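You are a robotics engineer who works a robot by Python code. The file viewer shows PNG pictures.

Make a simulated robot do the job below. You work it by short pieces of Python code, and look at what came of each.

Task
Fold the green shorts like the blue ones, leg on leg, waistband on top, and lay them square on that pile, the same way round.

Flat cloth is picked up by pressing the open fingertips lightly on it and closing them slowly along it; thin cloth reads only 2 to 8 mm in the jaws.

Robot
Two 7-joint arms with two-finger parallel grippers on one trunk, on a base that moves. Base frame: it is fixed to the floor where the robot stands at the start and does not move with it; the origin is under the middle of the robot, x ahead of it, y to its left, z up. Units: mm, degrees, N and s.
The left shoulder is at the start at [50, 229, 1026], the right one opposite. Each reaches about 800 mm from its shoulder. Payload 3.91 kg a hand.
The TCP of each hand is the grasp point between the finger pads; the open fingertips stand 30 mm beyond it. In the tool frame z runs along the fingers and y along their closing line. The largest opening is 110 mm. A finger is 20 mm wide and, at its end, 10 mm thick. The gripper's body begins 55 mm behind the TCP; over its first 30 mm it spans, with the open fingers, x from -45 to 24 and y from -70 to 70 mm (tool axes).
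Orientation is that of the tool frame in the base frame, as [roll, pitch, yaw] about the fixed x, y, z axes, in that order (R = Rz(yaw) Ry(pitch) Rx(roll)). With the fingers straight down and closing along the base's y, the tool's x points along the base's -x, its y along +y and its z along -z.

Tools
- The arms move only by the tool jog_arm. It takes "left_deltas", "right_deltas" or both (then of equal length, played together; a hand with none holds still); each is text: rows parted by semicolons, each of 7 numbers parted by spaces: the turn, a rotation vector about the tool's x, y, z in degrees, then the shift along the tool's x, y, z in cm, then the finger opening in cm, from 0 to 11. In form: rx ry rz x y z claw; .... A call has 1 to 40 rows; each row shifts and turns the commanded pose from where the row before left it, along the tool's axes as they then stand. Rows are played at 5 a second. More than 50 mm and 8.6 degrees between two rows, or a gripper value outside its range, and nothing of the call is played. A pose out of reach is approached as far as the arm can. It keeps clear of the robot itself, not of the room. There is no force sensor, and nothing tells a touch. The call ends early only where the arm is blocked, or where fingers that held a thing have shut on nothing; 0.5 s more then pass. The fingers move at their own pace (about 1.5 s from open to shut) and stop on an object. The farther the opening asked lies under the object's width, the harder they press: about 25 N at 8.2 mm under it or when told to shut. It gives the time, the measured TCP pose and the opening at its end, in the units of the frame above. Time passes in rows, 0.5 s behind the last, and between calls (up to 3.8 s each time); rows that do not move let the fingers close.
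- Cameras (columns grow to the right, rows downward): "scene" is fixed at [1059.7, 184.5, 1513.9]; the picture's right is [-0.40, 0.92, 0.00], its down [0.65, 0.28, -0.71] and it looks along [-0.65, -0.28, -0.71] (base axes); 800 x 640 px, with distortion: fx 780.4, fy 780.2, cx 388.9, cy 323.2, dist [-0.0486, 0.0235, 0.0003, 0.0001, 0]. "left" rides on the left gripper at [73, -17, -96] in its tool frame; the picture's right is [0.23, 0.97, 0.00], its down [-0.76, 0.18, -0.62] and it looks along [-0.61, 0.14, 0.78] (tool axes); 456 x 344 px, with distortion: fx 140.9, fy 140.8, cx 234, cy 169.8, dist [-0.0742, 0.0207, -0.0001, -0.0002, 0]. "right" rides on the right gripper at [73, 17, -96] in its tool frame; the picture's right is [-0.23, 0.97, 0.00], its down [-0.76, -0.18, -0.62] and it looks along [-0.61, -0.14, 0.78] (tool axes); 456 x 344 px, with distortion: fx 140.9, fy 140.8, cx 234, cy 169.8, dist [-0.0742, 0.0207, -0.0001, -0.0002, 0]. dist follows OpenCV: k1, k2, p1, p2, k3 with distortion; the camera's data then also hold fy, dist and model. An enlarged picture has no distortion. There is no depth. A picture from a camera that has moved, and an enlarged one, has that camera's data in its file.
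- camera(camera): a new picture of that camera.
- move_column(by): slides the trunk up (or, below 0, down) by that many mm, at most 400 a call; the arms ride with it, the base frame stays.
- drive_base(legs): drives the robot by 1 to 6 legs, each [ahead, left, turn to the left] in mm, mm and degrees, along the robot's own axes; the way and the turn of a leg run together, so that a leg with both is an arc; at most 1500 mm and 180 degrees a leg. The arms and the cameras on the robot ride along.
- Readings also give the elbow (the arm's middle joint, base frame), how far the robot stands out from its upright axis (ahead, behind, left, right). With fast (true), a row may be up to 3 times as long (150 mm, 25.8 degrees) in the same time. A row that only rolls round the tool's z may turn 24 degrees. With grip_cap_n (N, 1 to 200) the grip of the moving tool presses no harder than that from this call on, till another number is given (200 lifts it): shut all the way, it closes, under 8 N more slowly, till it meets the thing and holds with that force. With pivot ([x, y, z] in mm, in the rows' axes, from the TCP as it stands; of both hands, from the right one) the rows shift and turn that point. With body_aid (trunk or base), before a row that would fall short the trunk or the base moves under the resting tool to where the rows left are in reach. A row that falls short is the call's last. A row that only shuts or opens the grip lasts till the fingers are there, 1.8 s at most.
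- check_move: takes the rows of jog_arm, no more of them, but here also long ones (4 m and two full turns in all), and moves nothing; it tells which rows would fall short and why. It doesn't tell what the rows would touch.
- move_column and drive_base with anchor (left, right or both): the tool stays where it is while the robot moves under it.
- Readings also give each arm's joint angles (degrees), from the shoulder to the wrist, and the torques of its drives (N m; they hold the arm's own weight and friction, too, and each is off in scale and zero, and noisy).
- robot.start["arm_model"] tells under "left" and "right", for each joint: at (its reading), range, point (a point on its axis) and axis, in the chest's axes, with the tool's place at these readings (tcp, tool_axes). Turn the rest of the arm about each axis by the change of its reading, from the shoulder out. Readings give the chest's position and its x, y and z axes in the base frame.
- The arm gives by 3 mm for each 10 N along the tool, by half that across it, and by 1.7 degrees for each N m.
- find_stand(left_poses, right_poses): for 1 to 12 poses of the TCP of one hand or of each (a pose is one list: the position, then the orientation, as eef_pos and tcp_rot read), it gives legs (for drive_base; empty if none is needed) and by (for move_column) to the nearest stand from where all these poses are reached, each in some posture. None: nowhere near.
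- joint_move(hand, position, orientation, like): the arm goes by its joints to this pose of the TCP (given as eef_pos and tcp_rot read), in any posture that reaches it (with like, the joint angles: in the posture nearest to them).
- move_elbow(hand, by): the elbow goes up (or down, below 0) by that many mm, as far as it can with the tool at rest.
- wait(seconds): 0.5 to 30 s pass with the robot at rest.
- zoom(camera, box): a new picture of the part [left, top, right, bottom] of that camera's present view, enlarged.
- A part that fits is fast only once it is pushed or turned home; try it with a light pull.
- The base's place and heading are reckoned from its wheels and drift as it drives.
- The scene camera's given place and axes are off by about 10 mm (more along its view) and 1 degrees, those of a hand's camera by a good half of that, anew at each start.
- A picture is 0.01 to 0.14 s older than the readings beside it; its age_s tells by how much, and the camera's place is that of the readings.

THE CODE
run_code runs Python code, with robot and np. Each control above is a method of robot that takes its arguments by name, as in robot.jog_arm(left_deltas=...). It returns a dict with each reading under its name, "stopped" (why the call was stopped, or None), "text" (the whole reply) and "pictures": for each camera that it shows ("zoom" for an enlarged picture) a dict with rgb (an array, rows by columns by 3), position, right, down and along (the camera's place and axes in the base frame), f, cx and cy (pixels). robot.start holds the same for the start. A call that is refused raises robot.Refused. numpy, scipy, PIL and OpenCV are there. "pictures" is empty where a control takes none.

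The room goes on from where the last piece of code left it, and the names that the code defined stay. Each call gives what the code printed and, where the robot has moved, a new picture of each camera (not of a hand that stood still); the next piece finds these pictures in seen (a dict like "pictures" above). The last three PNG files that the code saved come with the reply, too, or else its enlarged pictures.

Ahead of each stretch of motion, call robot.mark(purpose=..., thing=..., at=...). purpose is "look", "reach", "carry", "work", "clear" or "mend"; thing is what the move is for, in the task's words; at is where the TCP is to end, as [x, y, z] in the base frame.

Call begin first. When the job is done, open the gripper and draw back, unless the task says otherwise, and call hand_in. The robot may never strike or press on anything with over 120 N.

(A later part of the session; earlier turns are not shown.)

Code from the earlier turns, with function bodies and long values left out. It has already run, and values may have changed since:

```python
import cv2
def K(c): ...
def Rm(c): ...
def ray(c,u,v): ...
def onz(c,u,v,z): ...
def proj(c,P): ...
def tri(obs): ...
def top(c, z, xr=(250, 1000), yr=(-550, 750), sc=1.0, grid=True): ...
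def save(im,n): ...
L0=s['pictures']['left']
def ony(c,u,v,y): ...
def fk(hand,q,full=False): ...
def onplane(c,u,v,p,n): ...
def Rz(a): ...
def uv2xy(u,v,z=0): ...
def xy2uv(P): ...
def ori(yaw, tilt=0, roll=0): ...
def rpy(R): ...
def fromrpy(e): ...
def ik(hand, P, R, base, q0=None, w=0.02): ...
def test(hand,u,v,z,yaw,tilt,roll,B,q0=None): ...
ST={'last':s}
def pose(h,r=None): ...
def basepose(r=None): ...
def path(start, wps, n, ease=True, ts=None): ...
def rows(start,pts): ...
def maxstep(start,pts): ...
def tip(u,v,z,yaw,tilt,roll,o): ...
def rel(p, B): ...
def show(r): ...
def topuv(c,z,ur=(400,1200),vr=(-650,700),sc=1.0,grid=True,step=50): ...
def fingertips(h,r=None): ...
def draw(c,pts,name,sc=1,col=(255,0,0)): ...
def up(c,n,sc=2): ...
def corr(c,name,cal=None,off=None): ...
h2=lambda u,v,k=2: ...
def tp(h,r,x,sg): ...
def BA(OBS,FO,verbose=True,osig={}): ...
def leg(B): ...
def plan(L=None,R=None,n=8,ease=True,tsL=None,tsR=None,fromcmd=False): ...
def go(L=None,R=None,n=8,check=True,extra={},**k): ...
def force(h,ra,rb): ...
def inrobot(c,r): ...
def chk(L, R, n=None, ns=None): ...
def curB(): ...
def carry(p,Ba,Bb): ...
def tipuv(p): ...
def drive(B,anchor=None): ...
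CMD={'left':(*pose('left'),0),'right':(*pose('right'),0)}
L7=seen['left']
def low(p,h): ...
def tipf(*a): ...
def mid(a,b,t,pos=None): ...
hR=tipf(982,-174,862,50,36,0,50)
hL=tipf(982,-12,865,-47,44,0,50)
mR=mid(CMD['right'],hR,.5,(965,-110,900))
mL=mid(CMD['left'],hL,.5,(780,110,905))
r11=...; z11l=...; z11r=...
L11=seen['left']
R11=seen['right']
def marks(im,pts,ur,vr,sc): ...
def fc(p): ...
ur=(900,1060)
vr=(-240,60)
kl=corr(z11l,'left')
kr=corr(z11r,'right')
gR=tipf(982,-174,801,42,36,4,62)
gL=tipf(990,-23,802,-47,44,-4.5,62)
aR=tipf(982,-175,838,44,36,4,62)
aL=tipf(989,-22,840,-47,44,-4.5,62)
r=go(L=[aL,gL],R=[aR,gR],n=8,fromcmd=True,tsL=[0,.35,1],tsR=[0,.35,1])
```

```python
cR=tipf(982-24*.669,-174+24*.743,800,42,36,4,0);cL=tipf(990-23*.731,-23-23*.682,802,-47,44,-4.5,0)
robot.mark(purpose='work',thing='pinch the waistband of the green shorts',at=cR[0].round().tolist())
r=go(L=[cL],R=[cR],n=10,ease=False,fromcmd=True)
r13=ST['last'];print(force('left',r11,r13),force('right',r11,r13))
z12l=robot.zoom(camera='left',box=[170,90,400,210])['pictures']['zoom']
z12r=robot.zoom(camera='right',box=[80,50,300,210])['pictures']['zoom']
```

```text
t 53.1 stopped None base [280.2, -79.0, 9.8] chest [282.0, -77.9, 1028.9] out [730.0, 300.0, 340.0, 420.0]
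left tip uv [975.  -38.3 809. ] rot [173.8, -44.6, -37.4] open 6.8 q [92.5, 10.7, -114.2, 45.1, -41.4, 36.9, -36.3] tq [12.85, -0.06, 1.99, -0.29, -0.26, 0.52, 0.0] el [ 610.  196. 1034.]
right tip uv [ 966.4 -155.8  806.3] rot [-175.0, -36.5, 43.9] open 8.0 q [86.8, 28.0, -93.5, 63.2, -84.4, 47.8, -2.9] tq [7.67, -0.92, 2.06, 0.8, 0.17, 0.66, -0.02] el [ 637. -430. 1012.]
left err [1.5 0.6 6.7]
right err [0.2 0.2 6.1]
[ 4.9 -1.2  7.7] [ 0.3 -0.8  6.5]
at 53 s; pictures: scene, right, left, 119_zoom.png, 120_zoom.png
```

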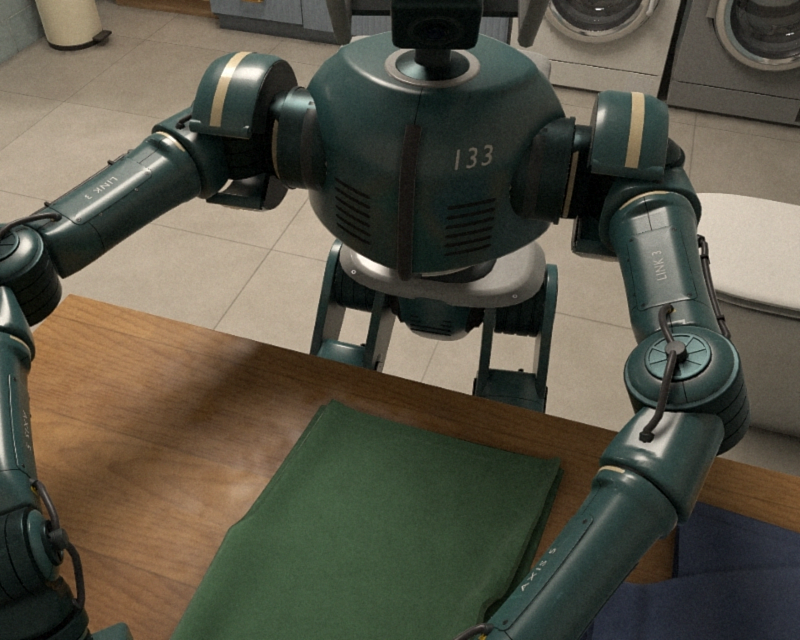

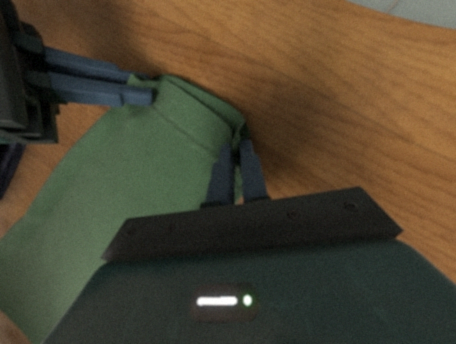

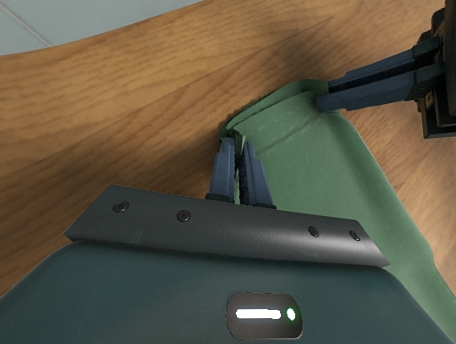

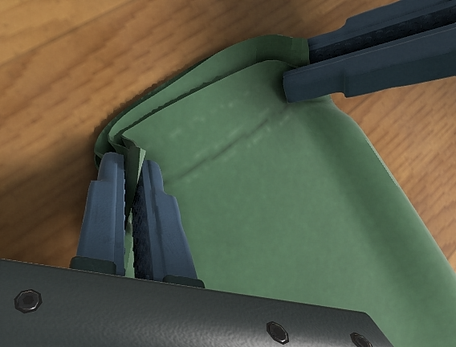

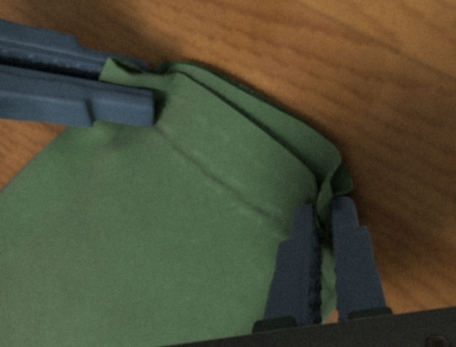

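```python
tR=tipf(792,-156,1008,86,32,0,0);tL=tipf(799,-38,1012,-86,33,0,0)
aR=tipf(936,-156,866,52,35,4,0);aL=tipf(944,-38,868,-56,41,-4,0)
robot.mark(purpose='work',thing='fold the waistband half of the green shorts over the legs',at=tR[0].round().tolist())
r=go(L=[aL],R=[aR],n=5,fromcmd=True)
z12l=robot.zoom(camera='left',box=[150,50,400,210])['pictures']['zoom']
z12r=robot.zoom(camera='right',box=[70,40,320,210])['pictures']['zoom']
```

```text
t 54.5 stopped None base [280.2, -79.0, 9.8] chest [283.1, -77.9, 1027.0] out [710.0, 300.0, 360.0, 440.0]
left tip uv [943.5 -37.7 868.3] rot [174.8, -41.1, -47.7] open 6.1 q [101.0, 13.7, -114.8, 50.9, -38.5, 47.4, -40.2] tq [18.07, 0.8, 5.25, -3.45, 0.35, -0.35, -0.03] el [ 601.  211. 1077.]
right tip uv [ 935.5 -156.2  866.3] rot [-175.2, -34.9, 54.4] open 6.8 q [92.7, 31.6, -91.2, 68.3, -77.1, 57.4, -12.4] tq [10.64, -0.07, 5.19, -0.54, 0.06, -0.34, -0.04] el [ 630. -448. 1040.]
left err [-0.6  0.3  0.2]
right err [-0.5 -0.2  0.3]
at 54 s; pictures: scene, right, left, 124_zoom.png, 125_zoom.png
```

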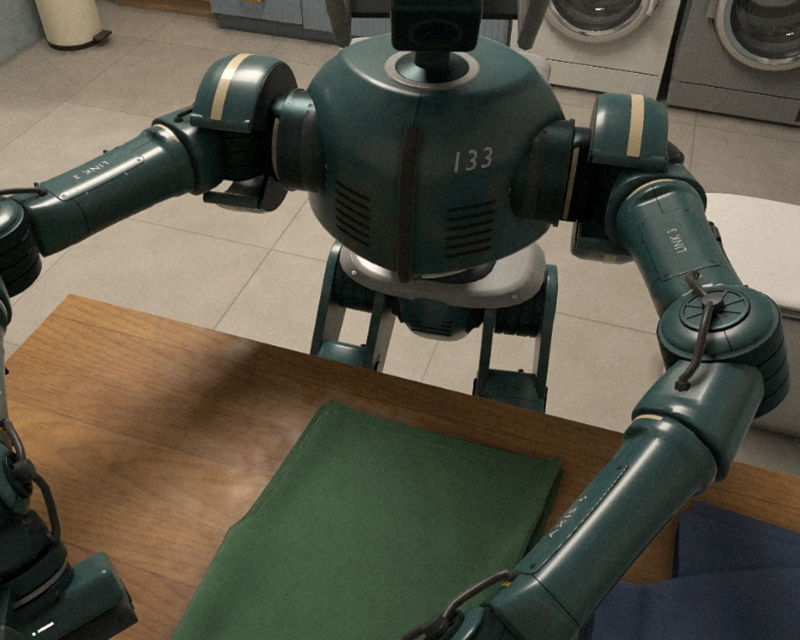

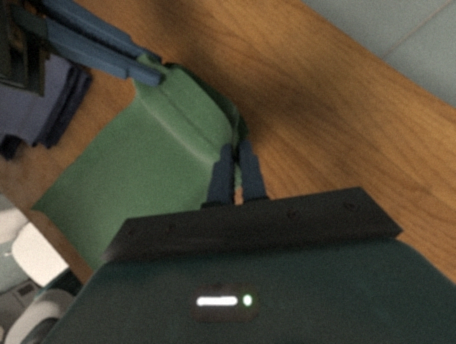

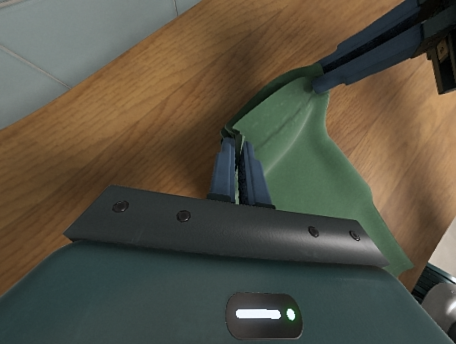

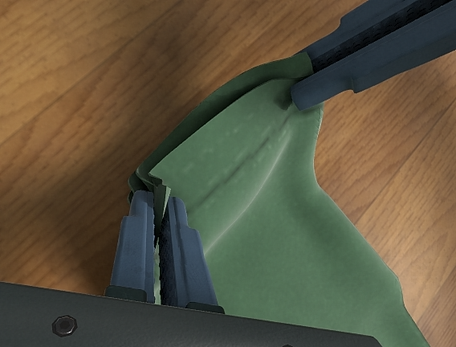

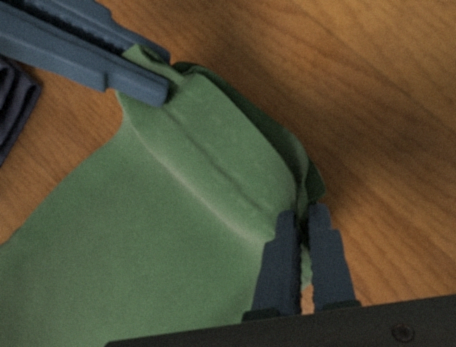

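```python
r=go(L=[tL],R=[tR],n=10,fromcmd=True)
```

```text
t 57.7 stopped None base [280.2, -79.0, 9.8] chest [283.0, -77.8, 1026.5] out [580.0, 300.0, 410.0, 480.0]
left tip uv [ 799.1  -37.9 1012.1] rot [180.0, -33.0, -81.0] open 6.5 q [120.6, 23.7, -109.0, 72.2, -37.3, 71.0, -49.7] tq [15.57, 0.52, 6.08, -3.1, 0.12, -0.26, -0.03] el [ 550.  259. 1169.]
right tip uv [ 791.9 -156.  1008.4] rot [180.0, -32.1, 90.8] open 6.8 q [104.4, 39.8, -80.4, 86.1, -63.2, 81.7, -30.3] tq [9.19, -0.51, 4.96, -1.24, 0.17, -0.04, -0.01] el [ 601. -488. 1092.]
left err [0.1 0.1 0.1]
right err [-0.2 -0.   0.4]
at 58 s; pictures: scene, right, left
```

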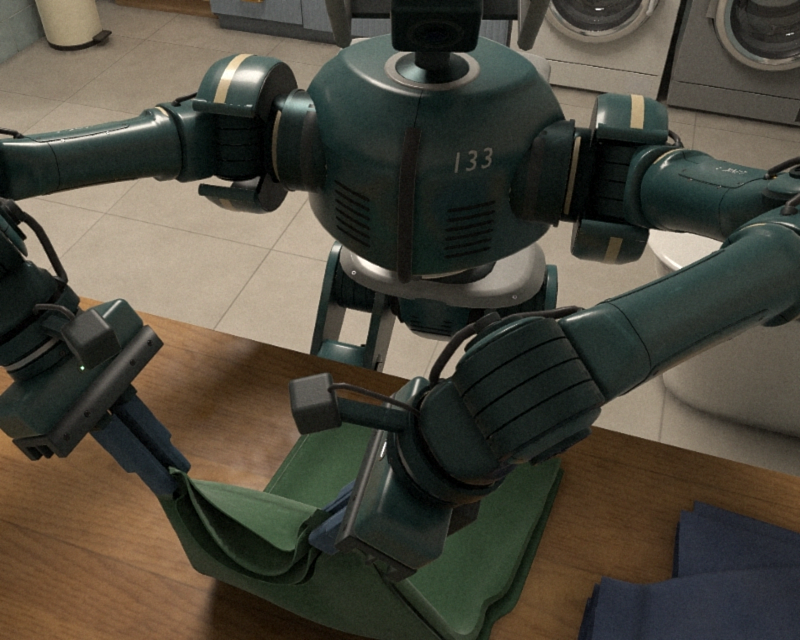

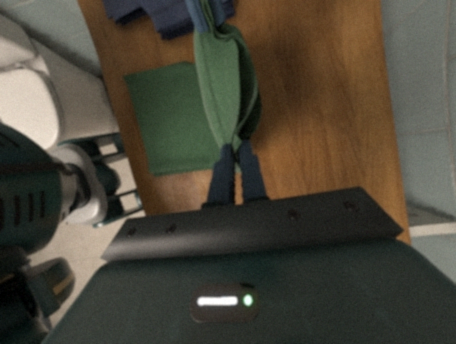

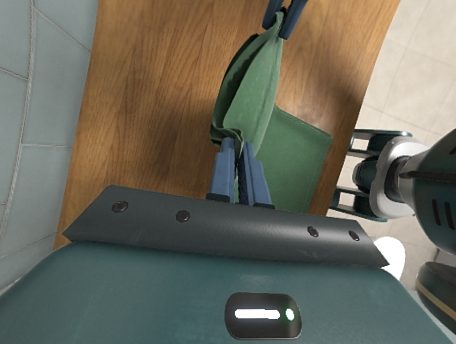

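```python
B2=curB();B3=B2+np.array([-120,0,0])
robot.mark(purpose='work',thing='fold the waistband half of the green shorts over the legs',at=carry(CMD['right'],B2,B3)[0].round().tolist())
r=drive(B3)
r14=ST['last']
```

```text
[-119.6, 10.0, 0.0]
t 59.2 stopped None base [163.4, -87.9, 9.8] chest [163.0, -89.3, 1026.6] out [580.0, 300.0, 410.0, 480.0]
left tip uv [ 678.7  -38.2 1012.1] rot [180.0, -33.0, -80.9] open 6.1 q [120.6, 23.8, -109.0, 72.2, -37.3, 71.0, -49.7] tq [15.47, 0.23, 5.43, -3.23, 0.15, -0.14, -0.02] el [ 429.  258. 1169.]
right tip uv [ 671.1 -156.4 1008.3] rot [-179.9, -32.1, 90.8] open 6.8 q [104.4, 39.9, -80.4, 86.2, -63.1, 81.7, -30.3] tq [9.3, -0.14, 4.96, -1.09, 0.14, -0.06, -0.06] el [ 481. -489. 1092.]
B [ 155.1 -101.8    4.8]
left cmd-meas [ 3.   1.8 -0.1]
right cmd-meas [ 3.6  2.1 -0.3]
at 59 s; pictures: scene, right, left
```

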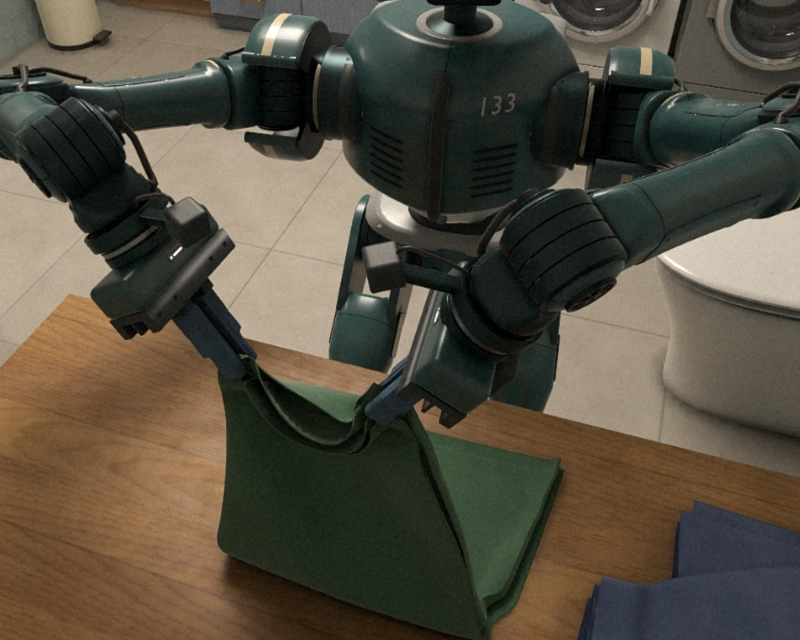

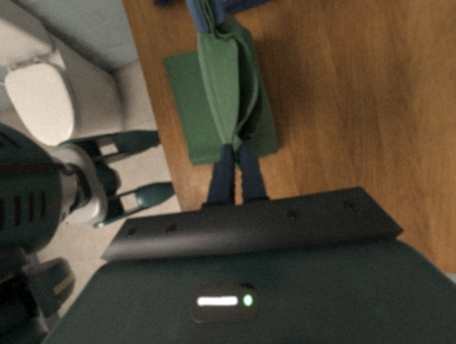

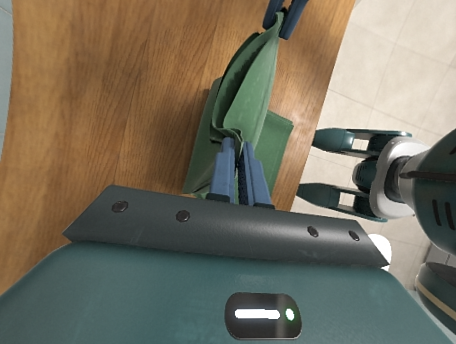

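```python
S14=seen['scene'];L14=seen['left'];R14=seen['right']
z14=robot.zoom(camera='scene',box=[190,320,590,640])['pictures']['zoom']
save(topuv(corr(R14,'right'),803,ur=(420,900),vr=(-300,300),sc=1.5),'a.png')
save(topuv(corr(S14,'scene'),803,ur=(420,900),vr=(-300,300),sc=1.5),'b.png');up(z14,'c.png',1)
```

```text
at 60 s; pictures: a.png, b.png, c.png
```

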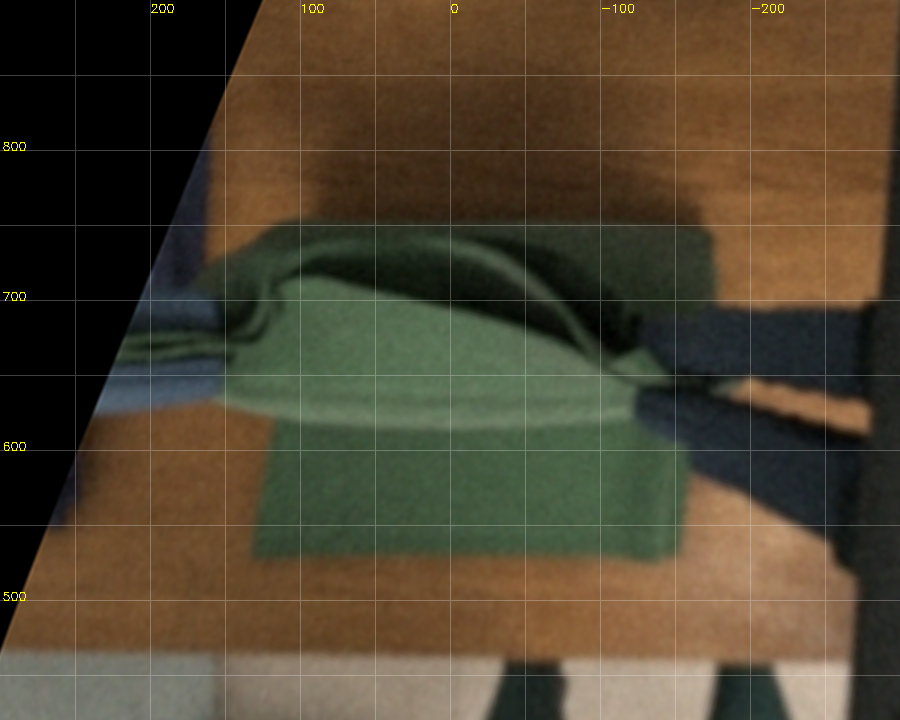

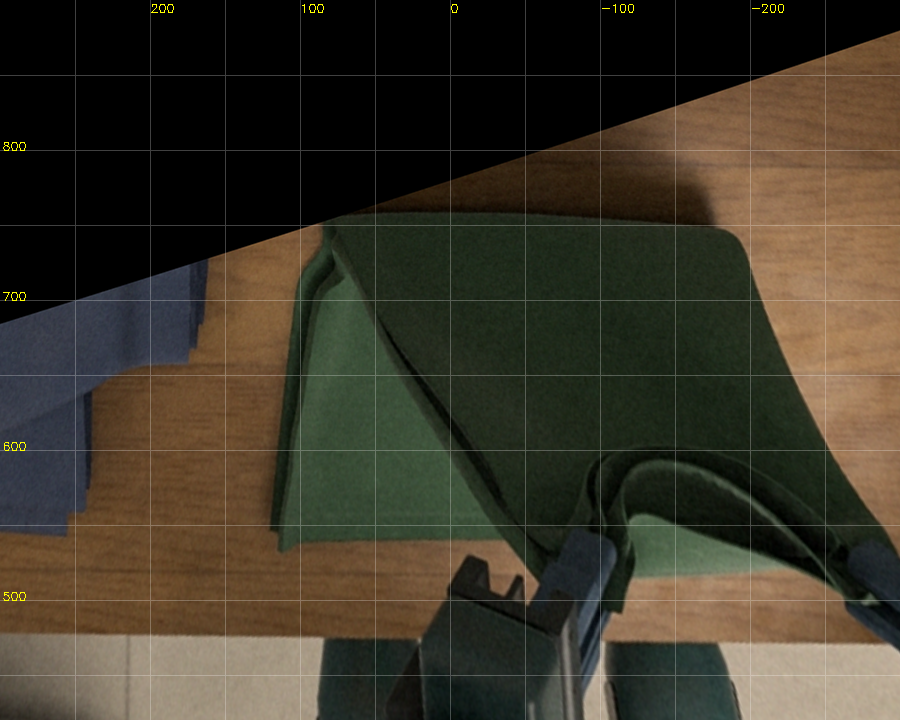

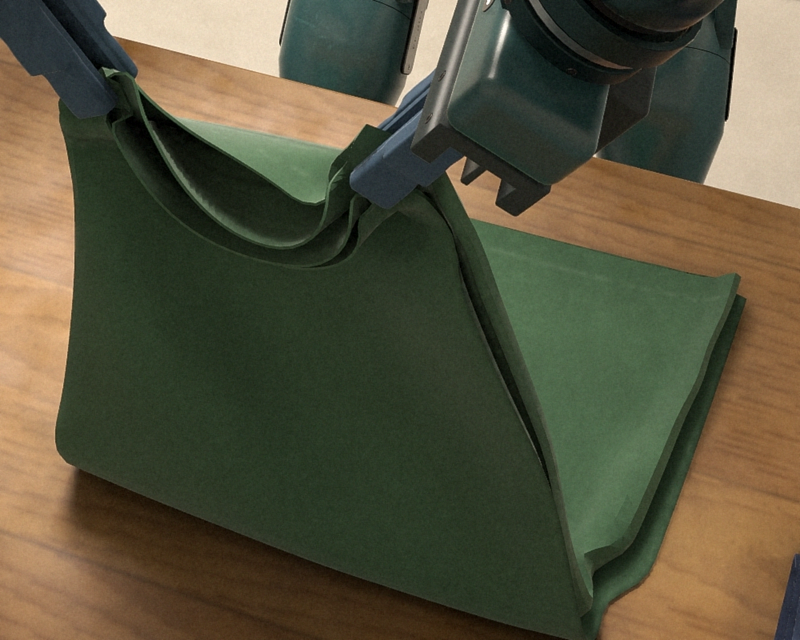

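```python
eR=tipf(503,-159,817,118,24,-30,0);eL=tipf(496,-33,817,-118,24,30,0)
mR=tipf(565,-159,925,104,29,-20,0);mL=tipf(563,-33,928,-104,29,20,0)
print(low(eR,'right'),low(eL,'left'),xy2uv(eR[0]-190*eR[1][:,2]))
robot.mark(purpose='work',thing='fold the waistband half of the green shorts over the legs',at=eR[0].round().tolist())
r=go(L=[mL,eL],R=[mR,eR],n=14,tsL=[0,.55,1],tsR=[0,.55,1])
if r:
    r15=ST['last']
    z15=robot.zoom(camera='scene',box=[200,340,590,640])['pictures']['zoom']
```

```text
833.4 833.4 [ 456.28187934 -285.18516829  991.05378624]
t 64.1 stopped None base [162.9, -88.0, 9.8] chest [162.6, -89.3, 1027.4] out [390.0, 300.0, 510.0, 560.0]
left tip uv [496.2 -33.4 817.3] rot [-147.5, -20.6, -125.7] open 6.1 q [114.8, 46.1, -125.5, 135.2, -101.2, 29.1, -37.6] tq [9.88, -1.78, 4.58, -1.03, -0.04, -0.26, 0.01] el [ 377.  359. 1112.]
right tip uv [ 503.2 -159.2  816.8] rot [147.7, -20.7, 135.3] open 6.8 q [83.0, 63.3, -92.0, 141.5, -109.3, 50.8, -36.8] tq [5.34, 0.98, 3.8, 0.78, 0.03, -0.3, -0.08] el [ 402. -580. 1008.]
left err [ 0.2 -0.3  0.3]
right err [ 0.2 -0.1 -0.2]
at 64 s; pictures: scene, right, left, 135_zoom.png
```

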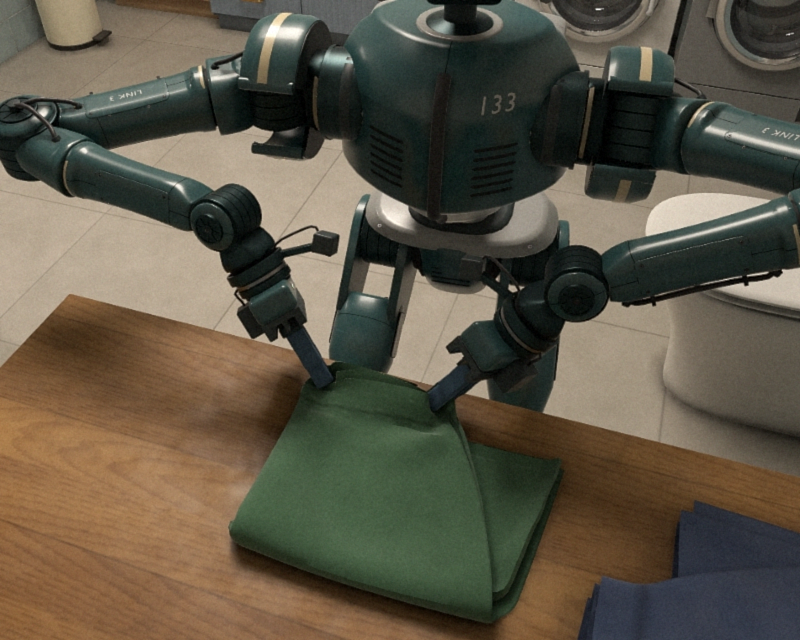

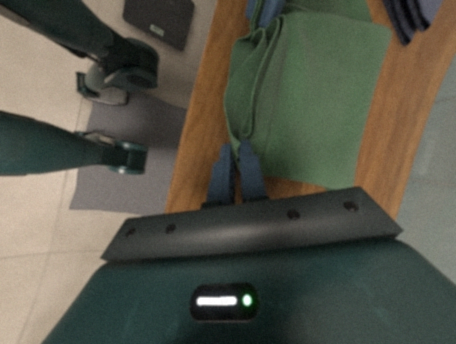

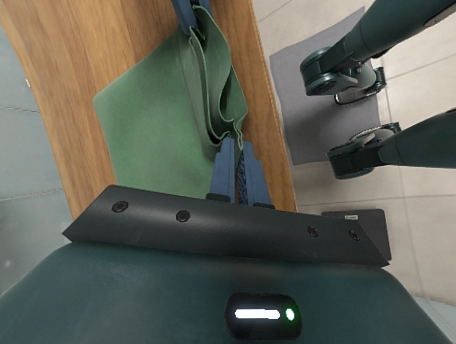

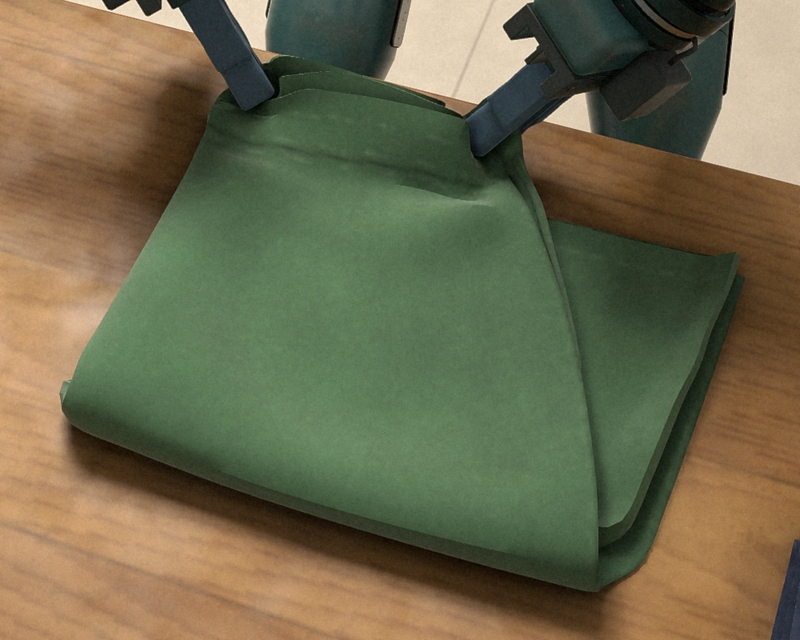

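```python
S15=seen['scene'];L15=seen['left'];R15=seen['right']
save(np.hstack([topuv(corr(R15,'right'),812,ur=(420,800),vr=(-250,150),sc=1.5),topuv(corr(S15,'scene'),812,ur=(420,800),vr=(-250,150),sc=1.5)]),'a.png')
z15l=robot.zoom(camera='left',box=[140,0,330,190])['pictures']['zoom'];up(z15l,'b.png')
z15r=robot.zoom(camera='right',box=[170,0,370,190])['pictures']['zoom'];up(z15r,'c.png')
```

```text
at 64 s; pictures: a.png, b.png, c.png
```

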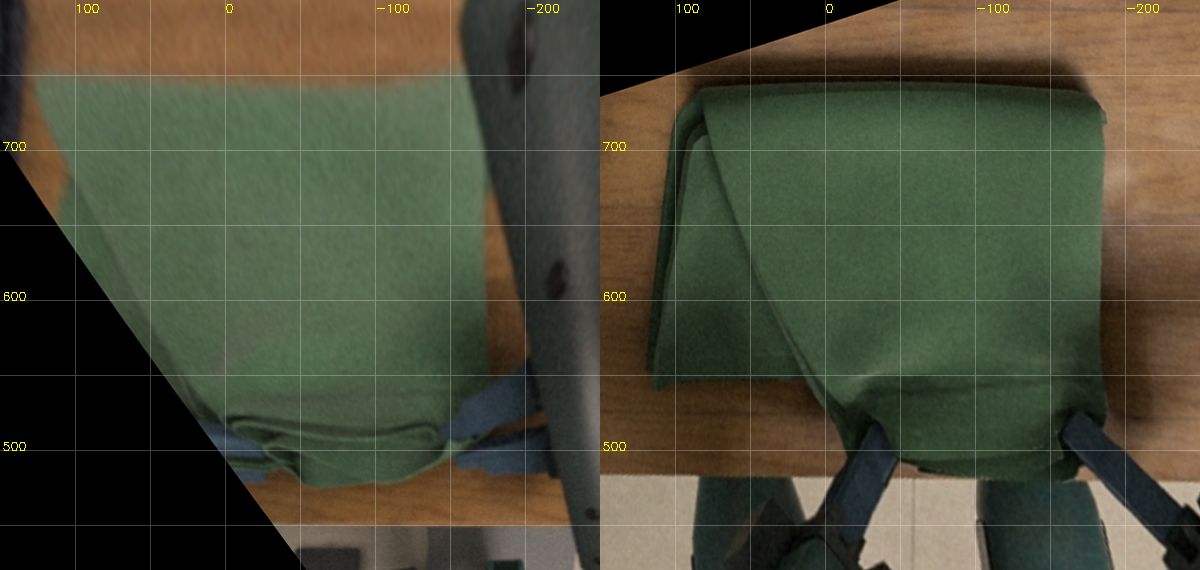

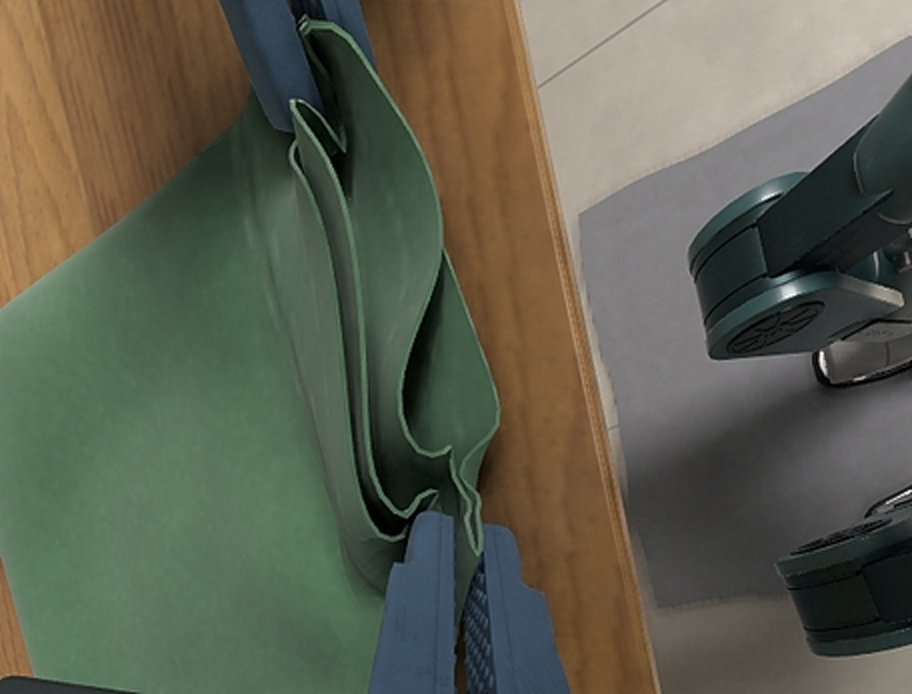

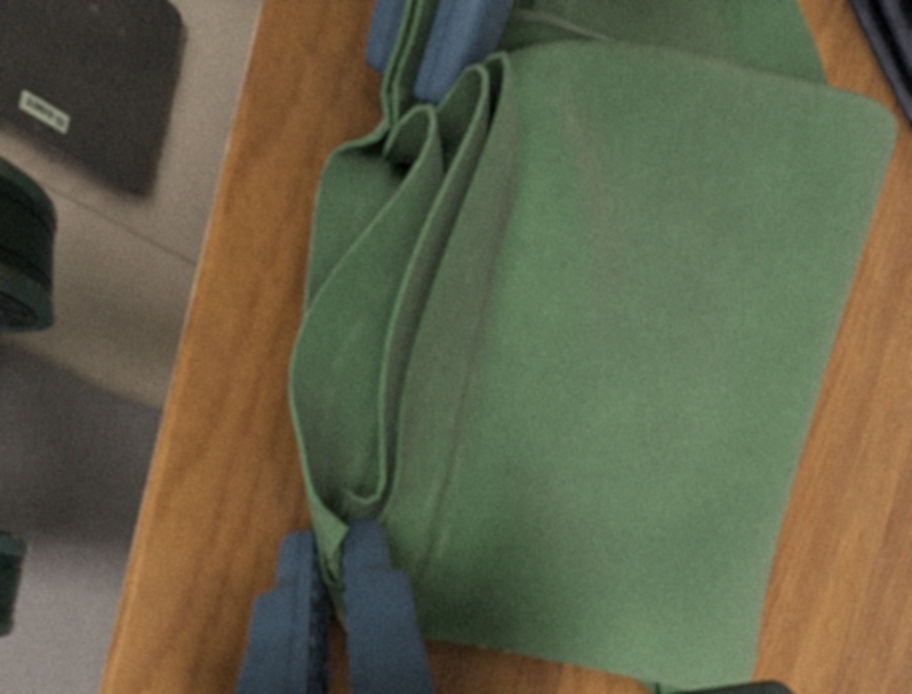

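```python
robot.mark(purpose='clear',thing='waistband of the green shorts',at=uv2xy(455,-195,880).round().tolist())
Rw=[tipf(501,-163,817,117,23,-28,0),tipf(496,-165,819,116,22,-24,34),tipf(448,-183,814,112,16,-4,40),tipf(445,-192,852,108,14,0,50)]
Lw=[tipf(495,-22,817,-117,23,28,0),tipf(490,-20,819,-116,22,24,34),tipf(440,0,814,-112,16,4,40),tipf(440,12,852,-108,14,0,50)]
ts=[0,.15,.38,.8,1]
r=go(L=Lw,R=Rw,n=13,fromcmd=True,tsL=ts,tsR=ts,ease=False)
if r:
    r16=ST['last']
    z16=robot.zoom(camera='scene',box=[200,340,590,640])['pictures']['zoom']
```

```text
t 67.4 stopped None base [162.9, -88.0, 9.8] chest [162.6, -89.3, 1030.2] out [370.0, 300.0, 490.0, 520.0]
left tip uv [440.3  11.4 852.1] rot [179.9, -13.9, -103.0] open 49.8 q [126.1, 39.9, -120.1, 132.4, -63.9, 57.1, -34.9] tq [8.9, -1.44, 4.51, -2.42, 0.08, -0.14, 0.01] el [ 375.  332. 1169.]
right tip uv [ 445.4 -192.4  852.7] rot [-179.9, -13.8, 112.9] open 50.5 q [95.5, 52.4, -87.0, 138.2, -78.1, 79.2, -17.3] tq [6.04, -0.56, 3.63, -0.85, 0.11, -0.05, -0.02] el [ 447. -542. 1051.]
left err [ 0.4 -0.7  0.1]
right err [ 0.4 -0.2  0.7]
at 67 s; pictures: scene, right, left, 141_zoom.png
```

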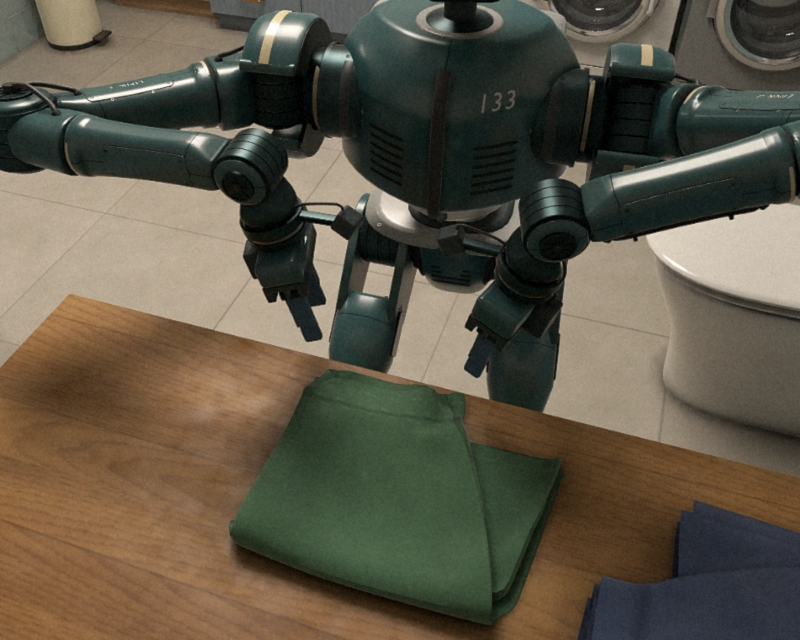

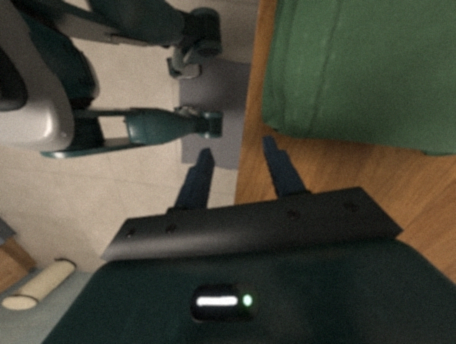

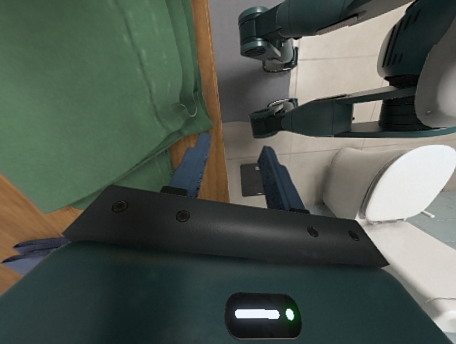

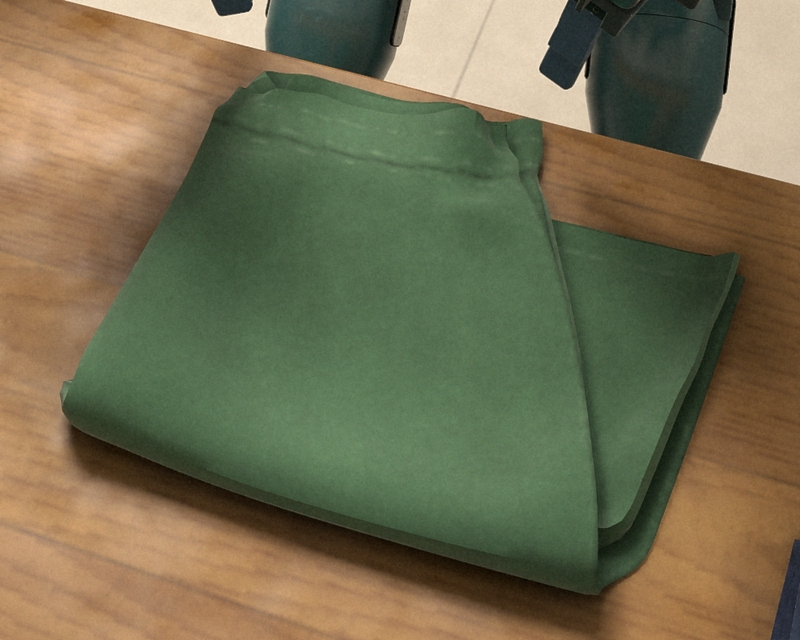

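```python
S16=seen['scene'];L16=seen['left'];R16=seen['right']
zb1=robot.zoom(camera='scene',box=[210,490,350,600])['pictures']['zoom']
zb2=robot.zoom(camera='scene',box=[430,520,570,640])['pictures']['zoom']
def shift(c,d):
    c=dict(c);c['position']=c['position']+uv2xy(*d);return c
def crop(c,box,k):
    im=c['rgb'][box[1]:box[3],box[0]:box[2]];return cv2.resize(im,None,fx=k,fy=k,interpolation=cv2.INTER_CUBIC)
a_=crop(L7,(270,70,400,190),6);b_=crop(L0,(220,100,350,220),6)
save(np.hstack([a_,b_]),'a.png')
save(np.hstack([zb1['rgb'],zb2['rgb']]),'b.png')
save(np.hstack([topuv(corr(L0,'left'),825,ur=(480,950),vr=(100,550),sc=1.5),topuv(shift(corr(L7,'left'),(8,-3,0)),825,ur=(480,950),vr=(100,550),sc=1.5)]),'c.png')
```

```text
at 67 s; pictures: a.png, b.png, c.png
```

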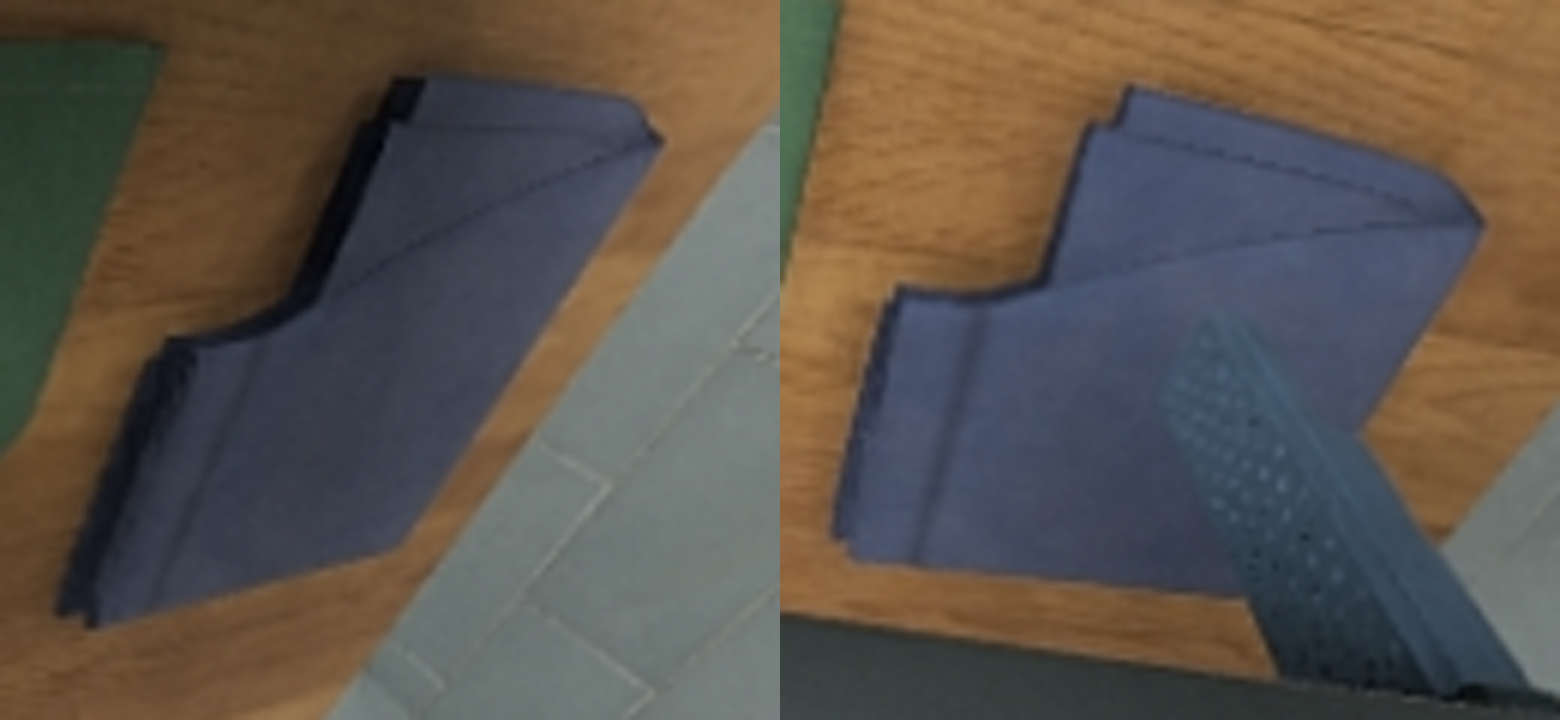

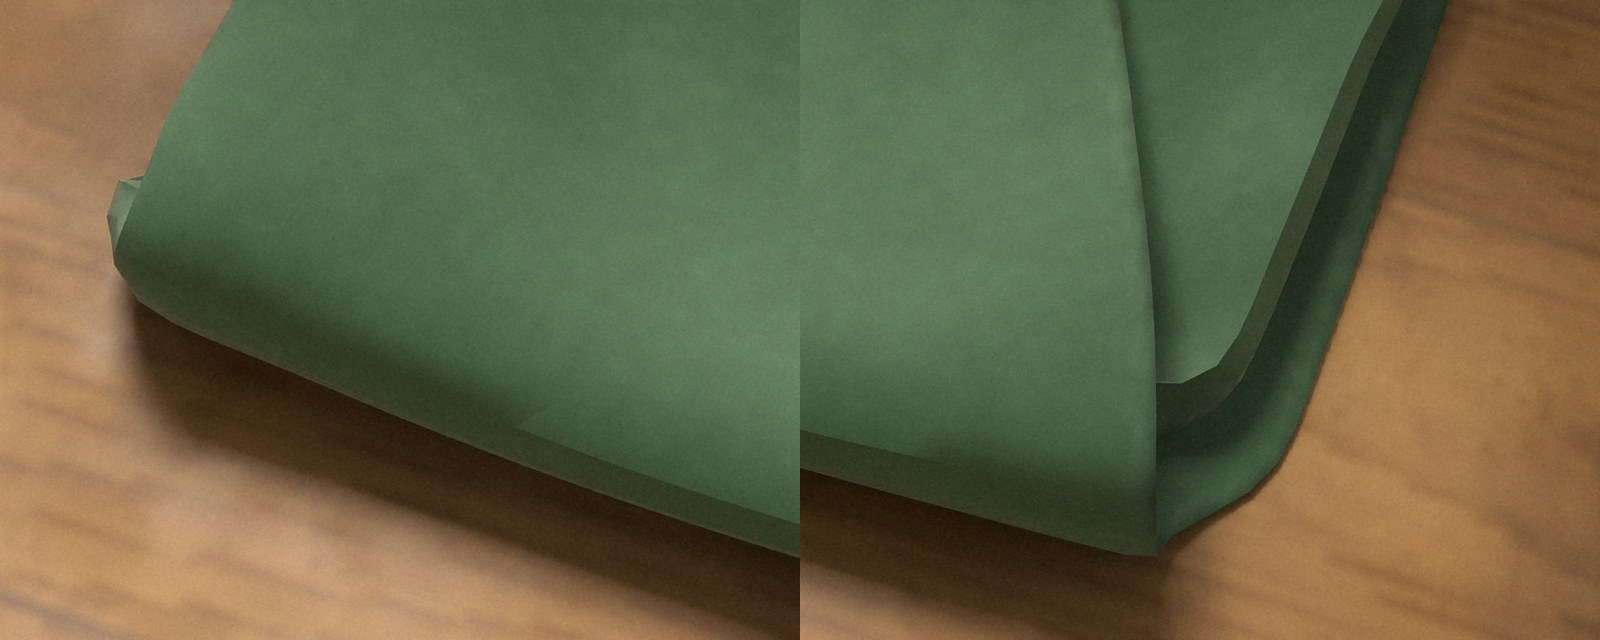

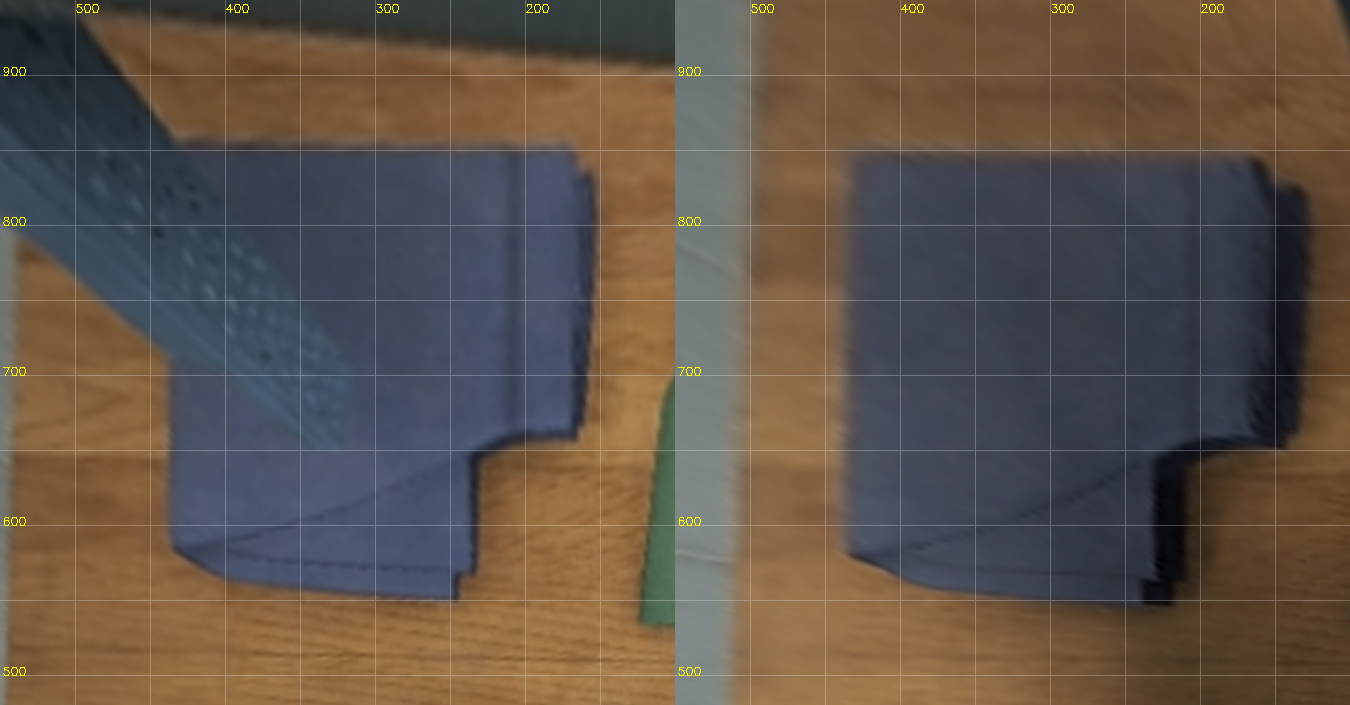

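```python
B3=curB();print(B3)
def pair(cu,cv,z,al,roll,o=0,half=98,tr=0,tl=20,dzl=0):
    # centre (cu,cv); al: turn of the bundle; roll>0: fingers swing toward the waistband side
    d=Rz(al)@np.array([0,half,0])
    return tipf(cu+d[0],cv+d[1],z+dzl,-90+al,tl,-roll,o),tipf(cu-d[0],cv-d[1],z,90+al,tr,roll,o)
g=pair(712,-50,799,0,10,55);hv=pair(705,-50,870,0,8,55);cl=pair(692,-50,801,0,20,0)
print(g[0][1][:,2].round(2),g[1][1][:,2].round(2))
def run(seq,ns): return chk([p[0] for p in seq],[p[1] for p in seq],ns=ns)
def relp(p,B): return (rel(p[0],B),rel(p[1],B))
for B4 in [(255,55,50),(255,55,58),(250,55,66)]:
    st=pair(717,175,1075,90,0);md=pair(717,300,945,90,8);en=pair(717,408,838,90,15)
    lift=pair(560,-100,1065,15,0)
    print(B4,run([hv,g,cl,lift,relp(st,B4),relp(md,B4),relp(en,B4)],[7,2,2,8,10,5,5]))
```

```text
[ 154.61041096 -101.86280393    4.8       ]
[-0.13 -0.35 -0.93] [-0.17 -0.02 -0.98]
(255, 55, 50) right hand would fall short: row 39 (row 39: the arm is stretched; short by 24.0 mm and 1.0 degrees; no clear posture reaches the last pose from here; it does with the base 100.0 mm ahead and 0.0 to the left; it does with the tool turned by [23.0, -19.0, 0.0] degrees about the base axes; with body_aid the robot looks for a place from which the rows are in reach)
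(255, 55, 58) every row is in reach
(250, 55, 66) left hand would fall short: row 29 (row 29: the arm would meet the robot's body; short by 18.0 mm and 1.0 degrees; another posture of the arm reaches the last pose; with body_aid the robot looks for a place from which the rows are in reach)
right hand would fall short: row 29 (row 29: joint 1, 6 at its end (1 is at the shoulder); short by 33.0 mm and 1.0 degrees; another posture of the arm reaches the last pose; with body_aid the robot looks for a place from which the rows are in reach)
at 67 s; pictures: scene
```

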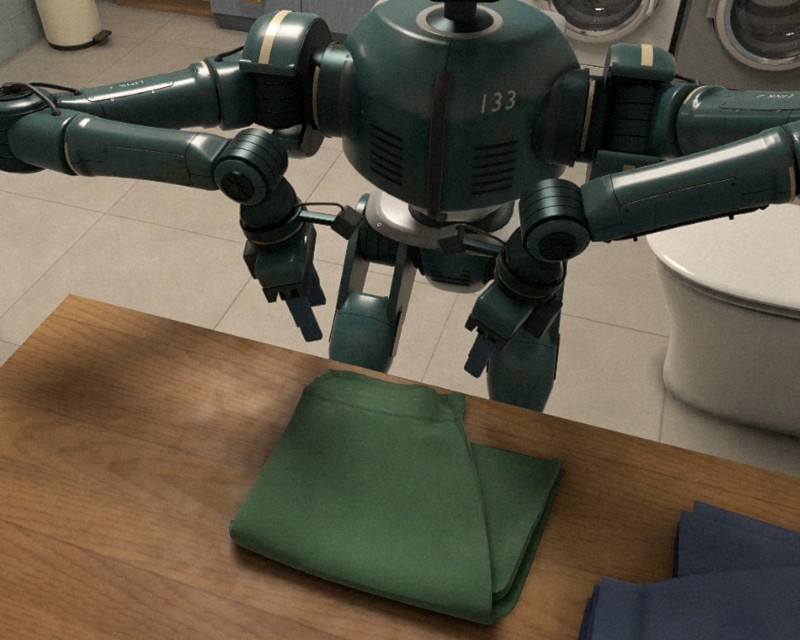

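```python
hv=pair(708,-50,865,0,9,56)
m_=pair(570,-70,900,0,4,54,half=100,tr=7,tl=17)
robot.mark(purpose='reach',thing='fold of the folded green shorts',at=hv[1][0].round().tolist())
r=go(L=[m_[0],hv[0]],R=[m_[1],hv[1]],n=11,fromcmd=True)
if r:
    r17=ST['last']
    z17=robot.zoom(camera='scene',box=[200,400,590,640])['pictures']['zoom']
    L17=robot.camera(camera='left')['pictures']['left'];R17=robot.camera(camera='right')['pictures']['right']
    g=pair(712,-50,799,0,10,56);ur=(600,800);vr=(-240,160)
    save(np.vstack([marks(topuv(corr(k,n),815,ur=ur,vr=vr,sc=2.2),fc(g[0])+fc(g[1]),ur,vr,2.2) for k,n in ((L17,'left'),(R17,'right'))]),'a.png')
    up(z17,'b.png',1)
```

```text
t 70.1 stopped None base [162.9, -88.0, 9.8] chest [162.6, -89.2, 1026.0] out [660.0, 300.0, 390.0, 350.0]
left tip uv [708.2  47.1 864.4] rot [170.4, -20.1, -81.8] open 55.5 q [105.6, 19.5, -115.0, 55.7, -44.3, 82.0, -64.9] tq [17.21, -0.09, 4.64, -2.32, 0.29, -0.12, 0.09] el [ 466.  240. 1098.]
right tip uv [ 708.4 -148.3  864.2] rot [-171.0, -0.2, 95.0] open 56.6 q [97.7, 14.8, -93.4, 58.6, -76.0, 98.4, -40.7] tq [11.14, 0.3, 4.05, -0.24, 0.1, 0.1, -0.03] el [ 529. -361. 1065.]
left err [ 0.3 -0.7 -0.6]
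right err [ 0.4 -0.4 -0.8]
at 70 s; pictures: scene, right, left, a.png, b.png
```

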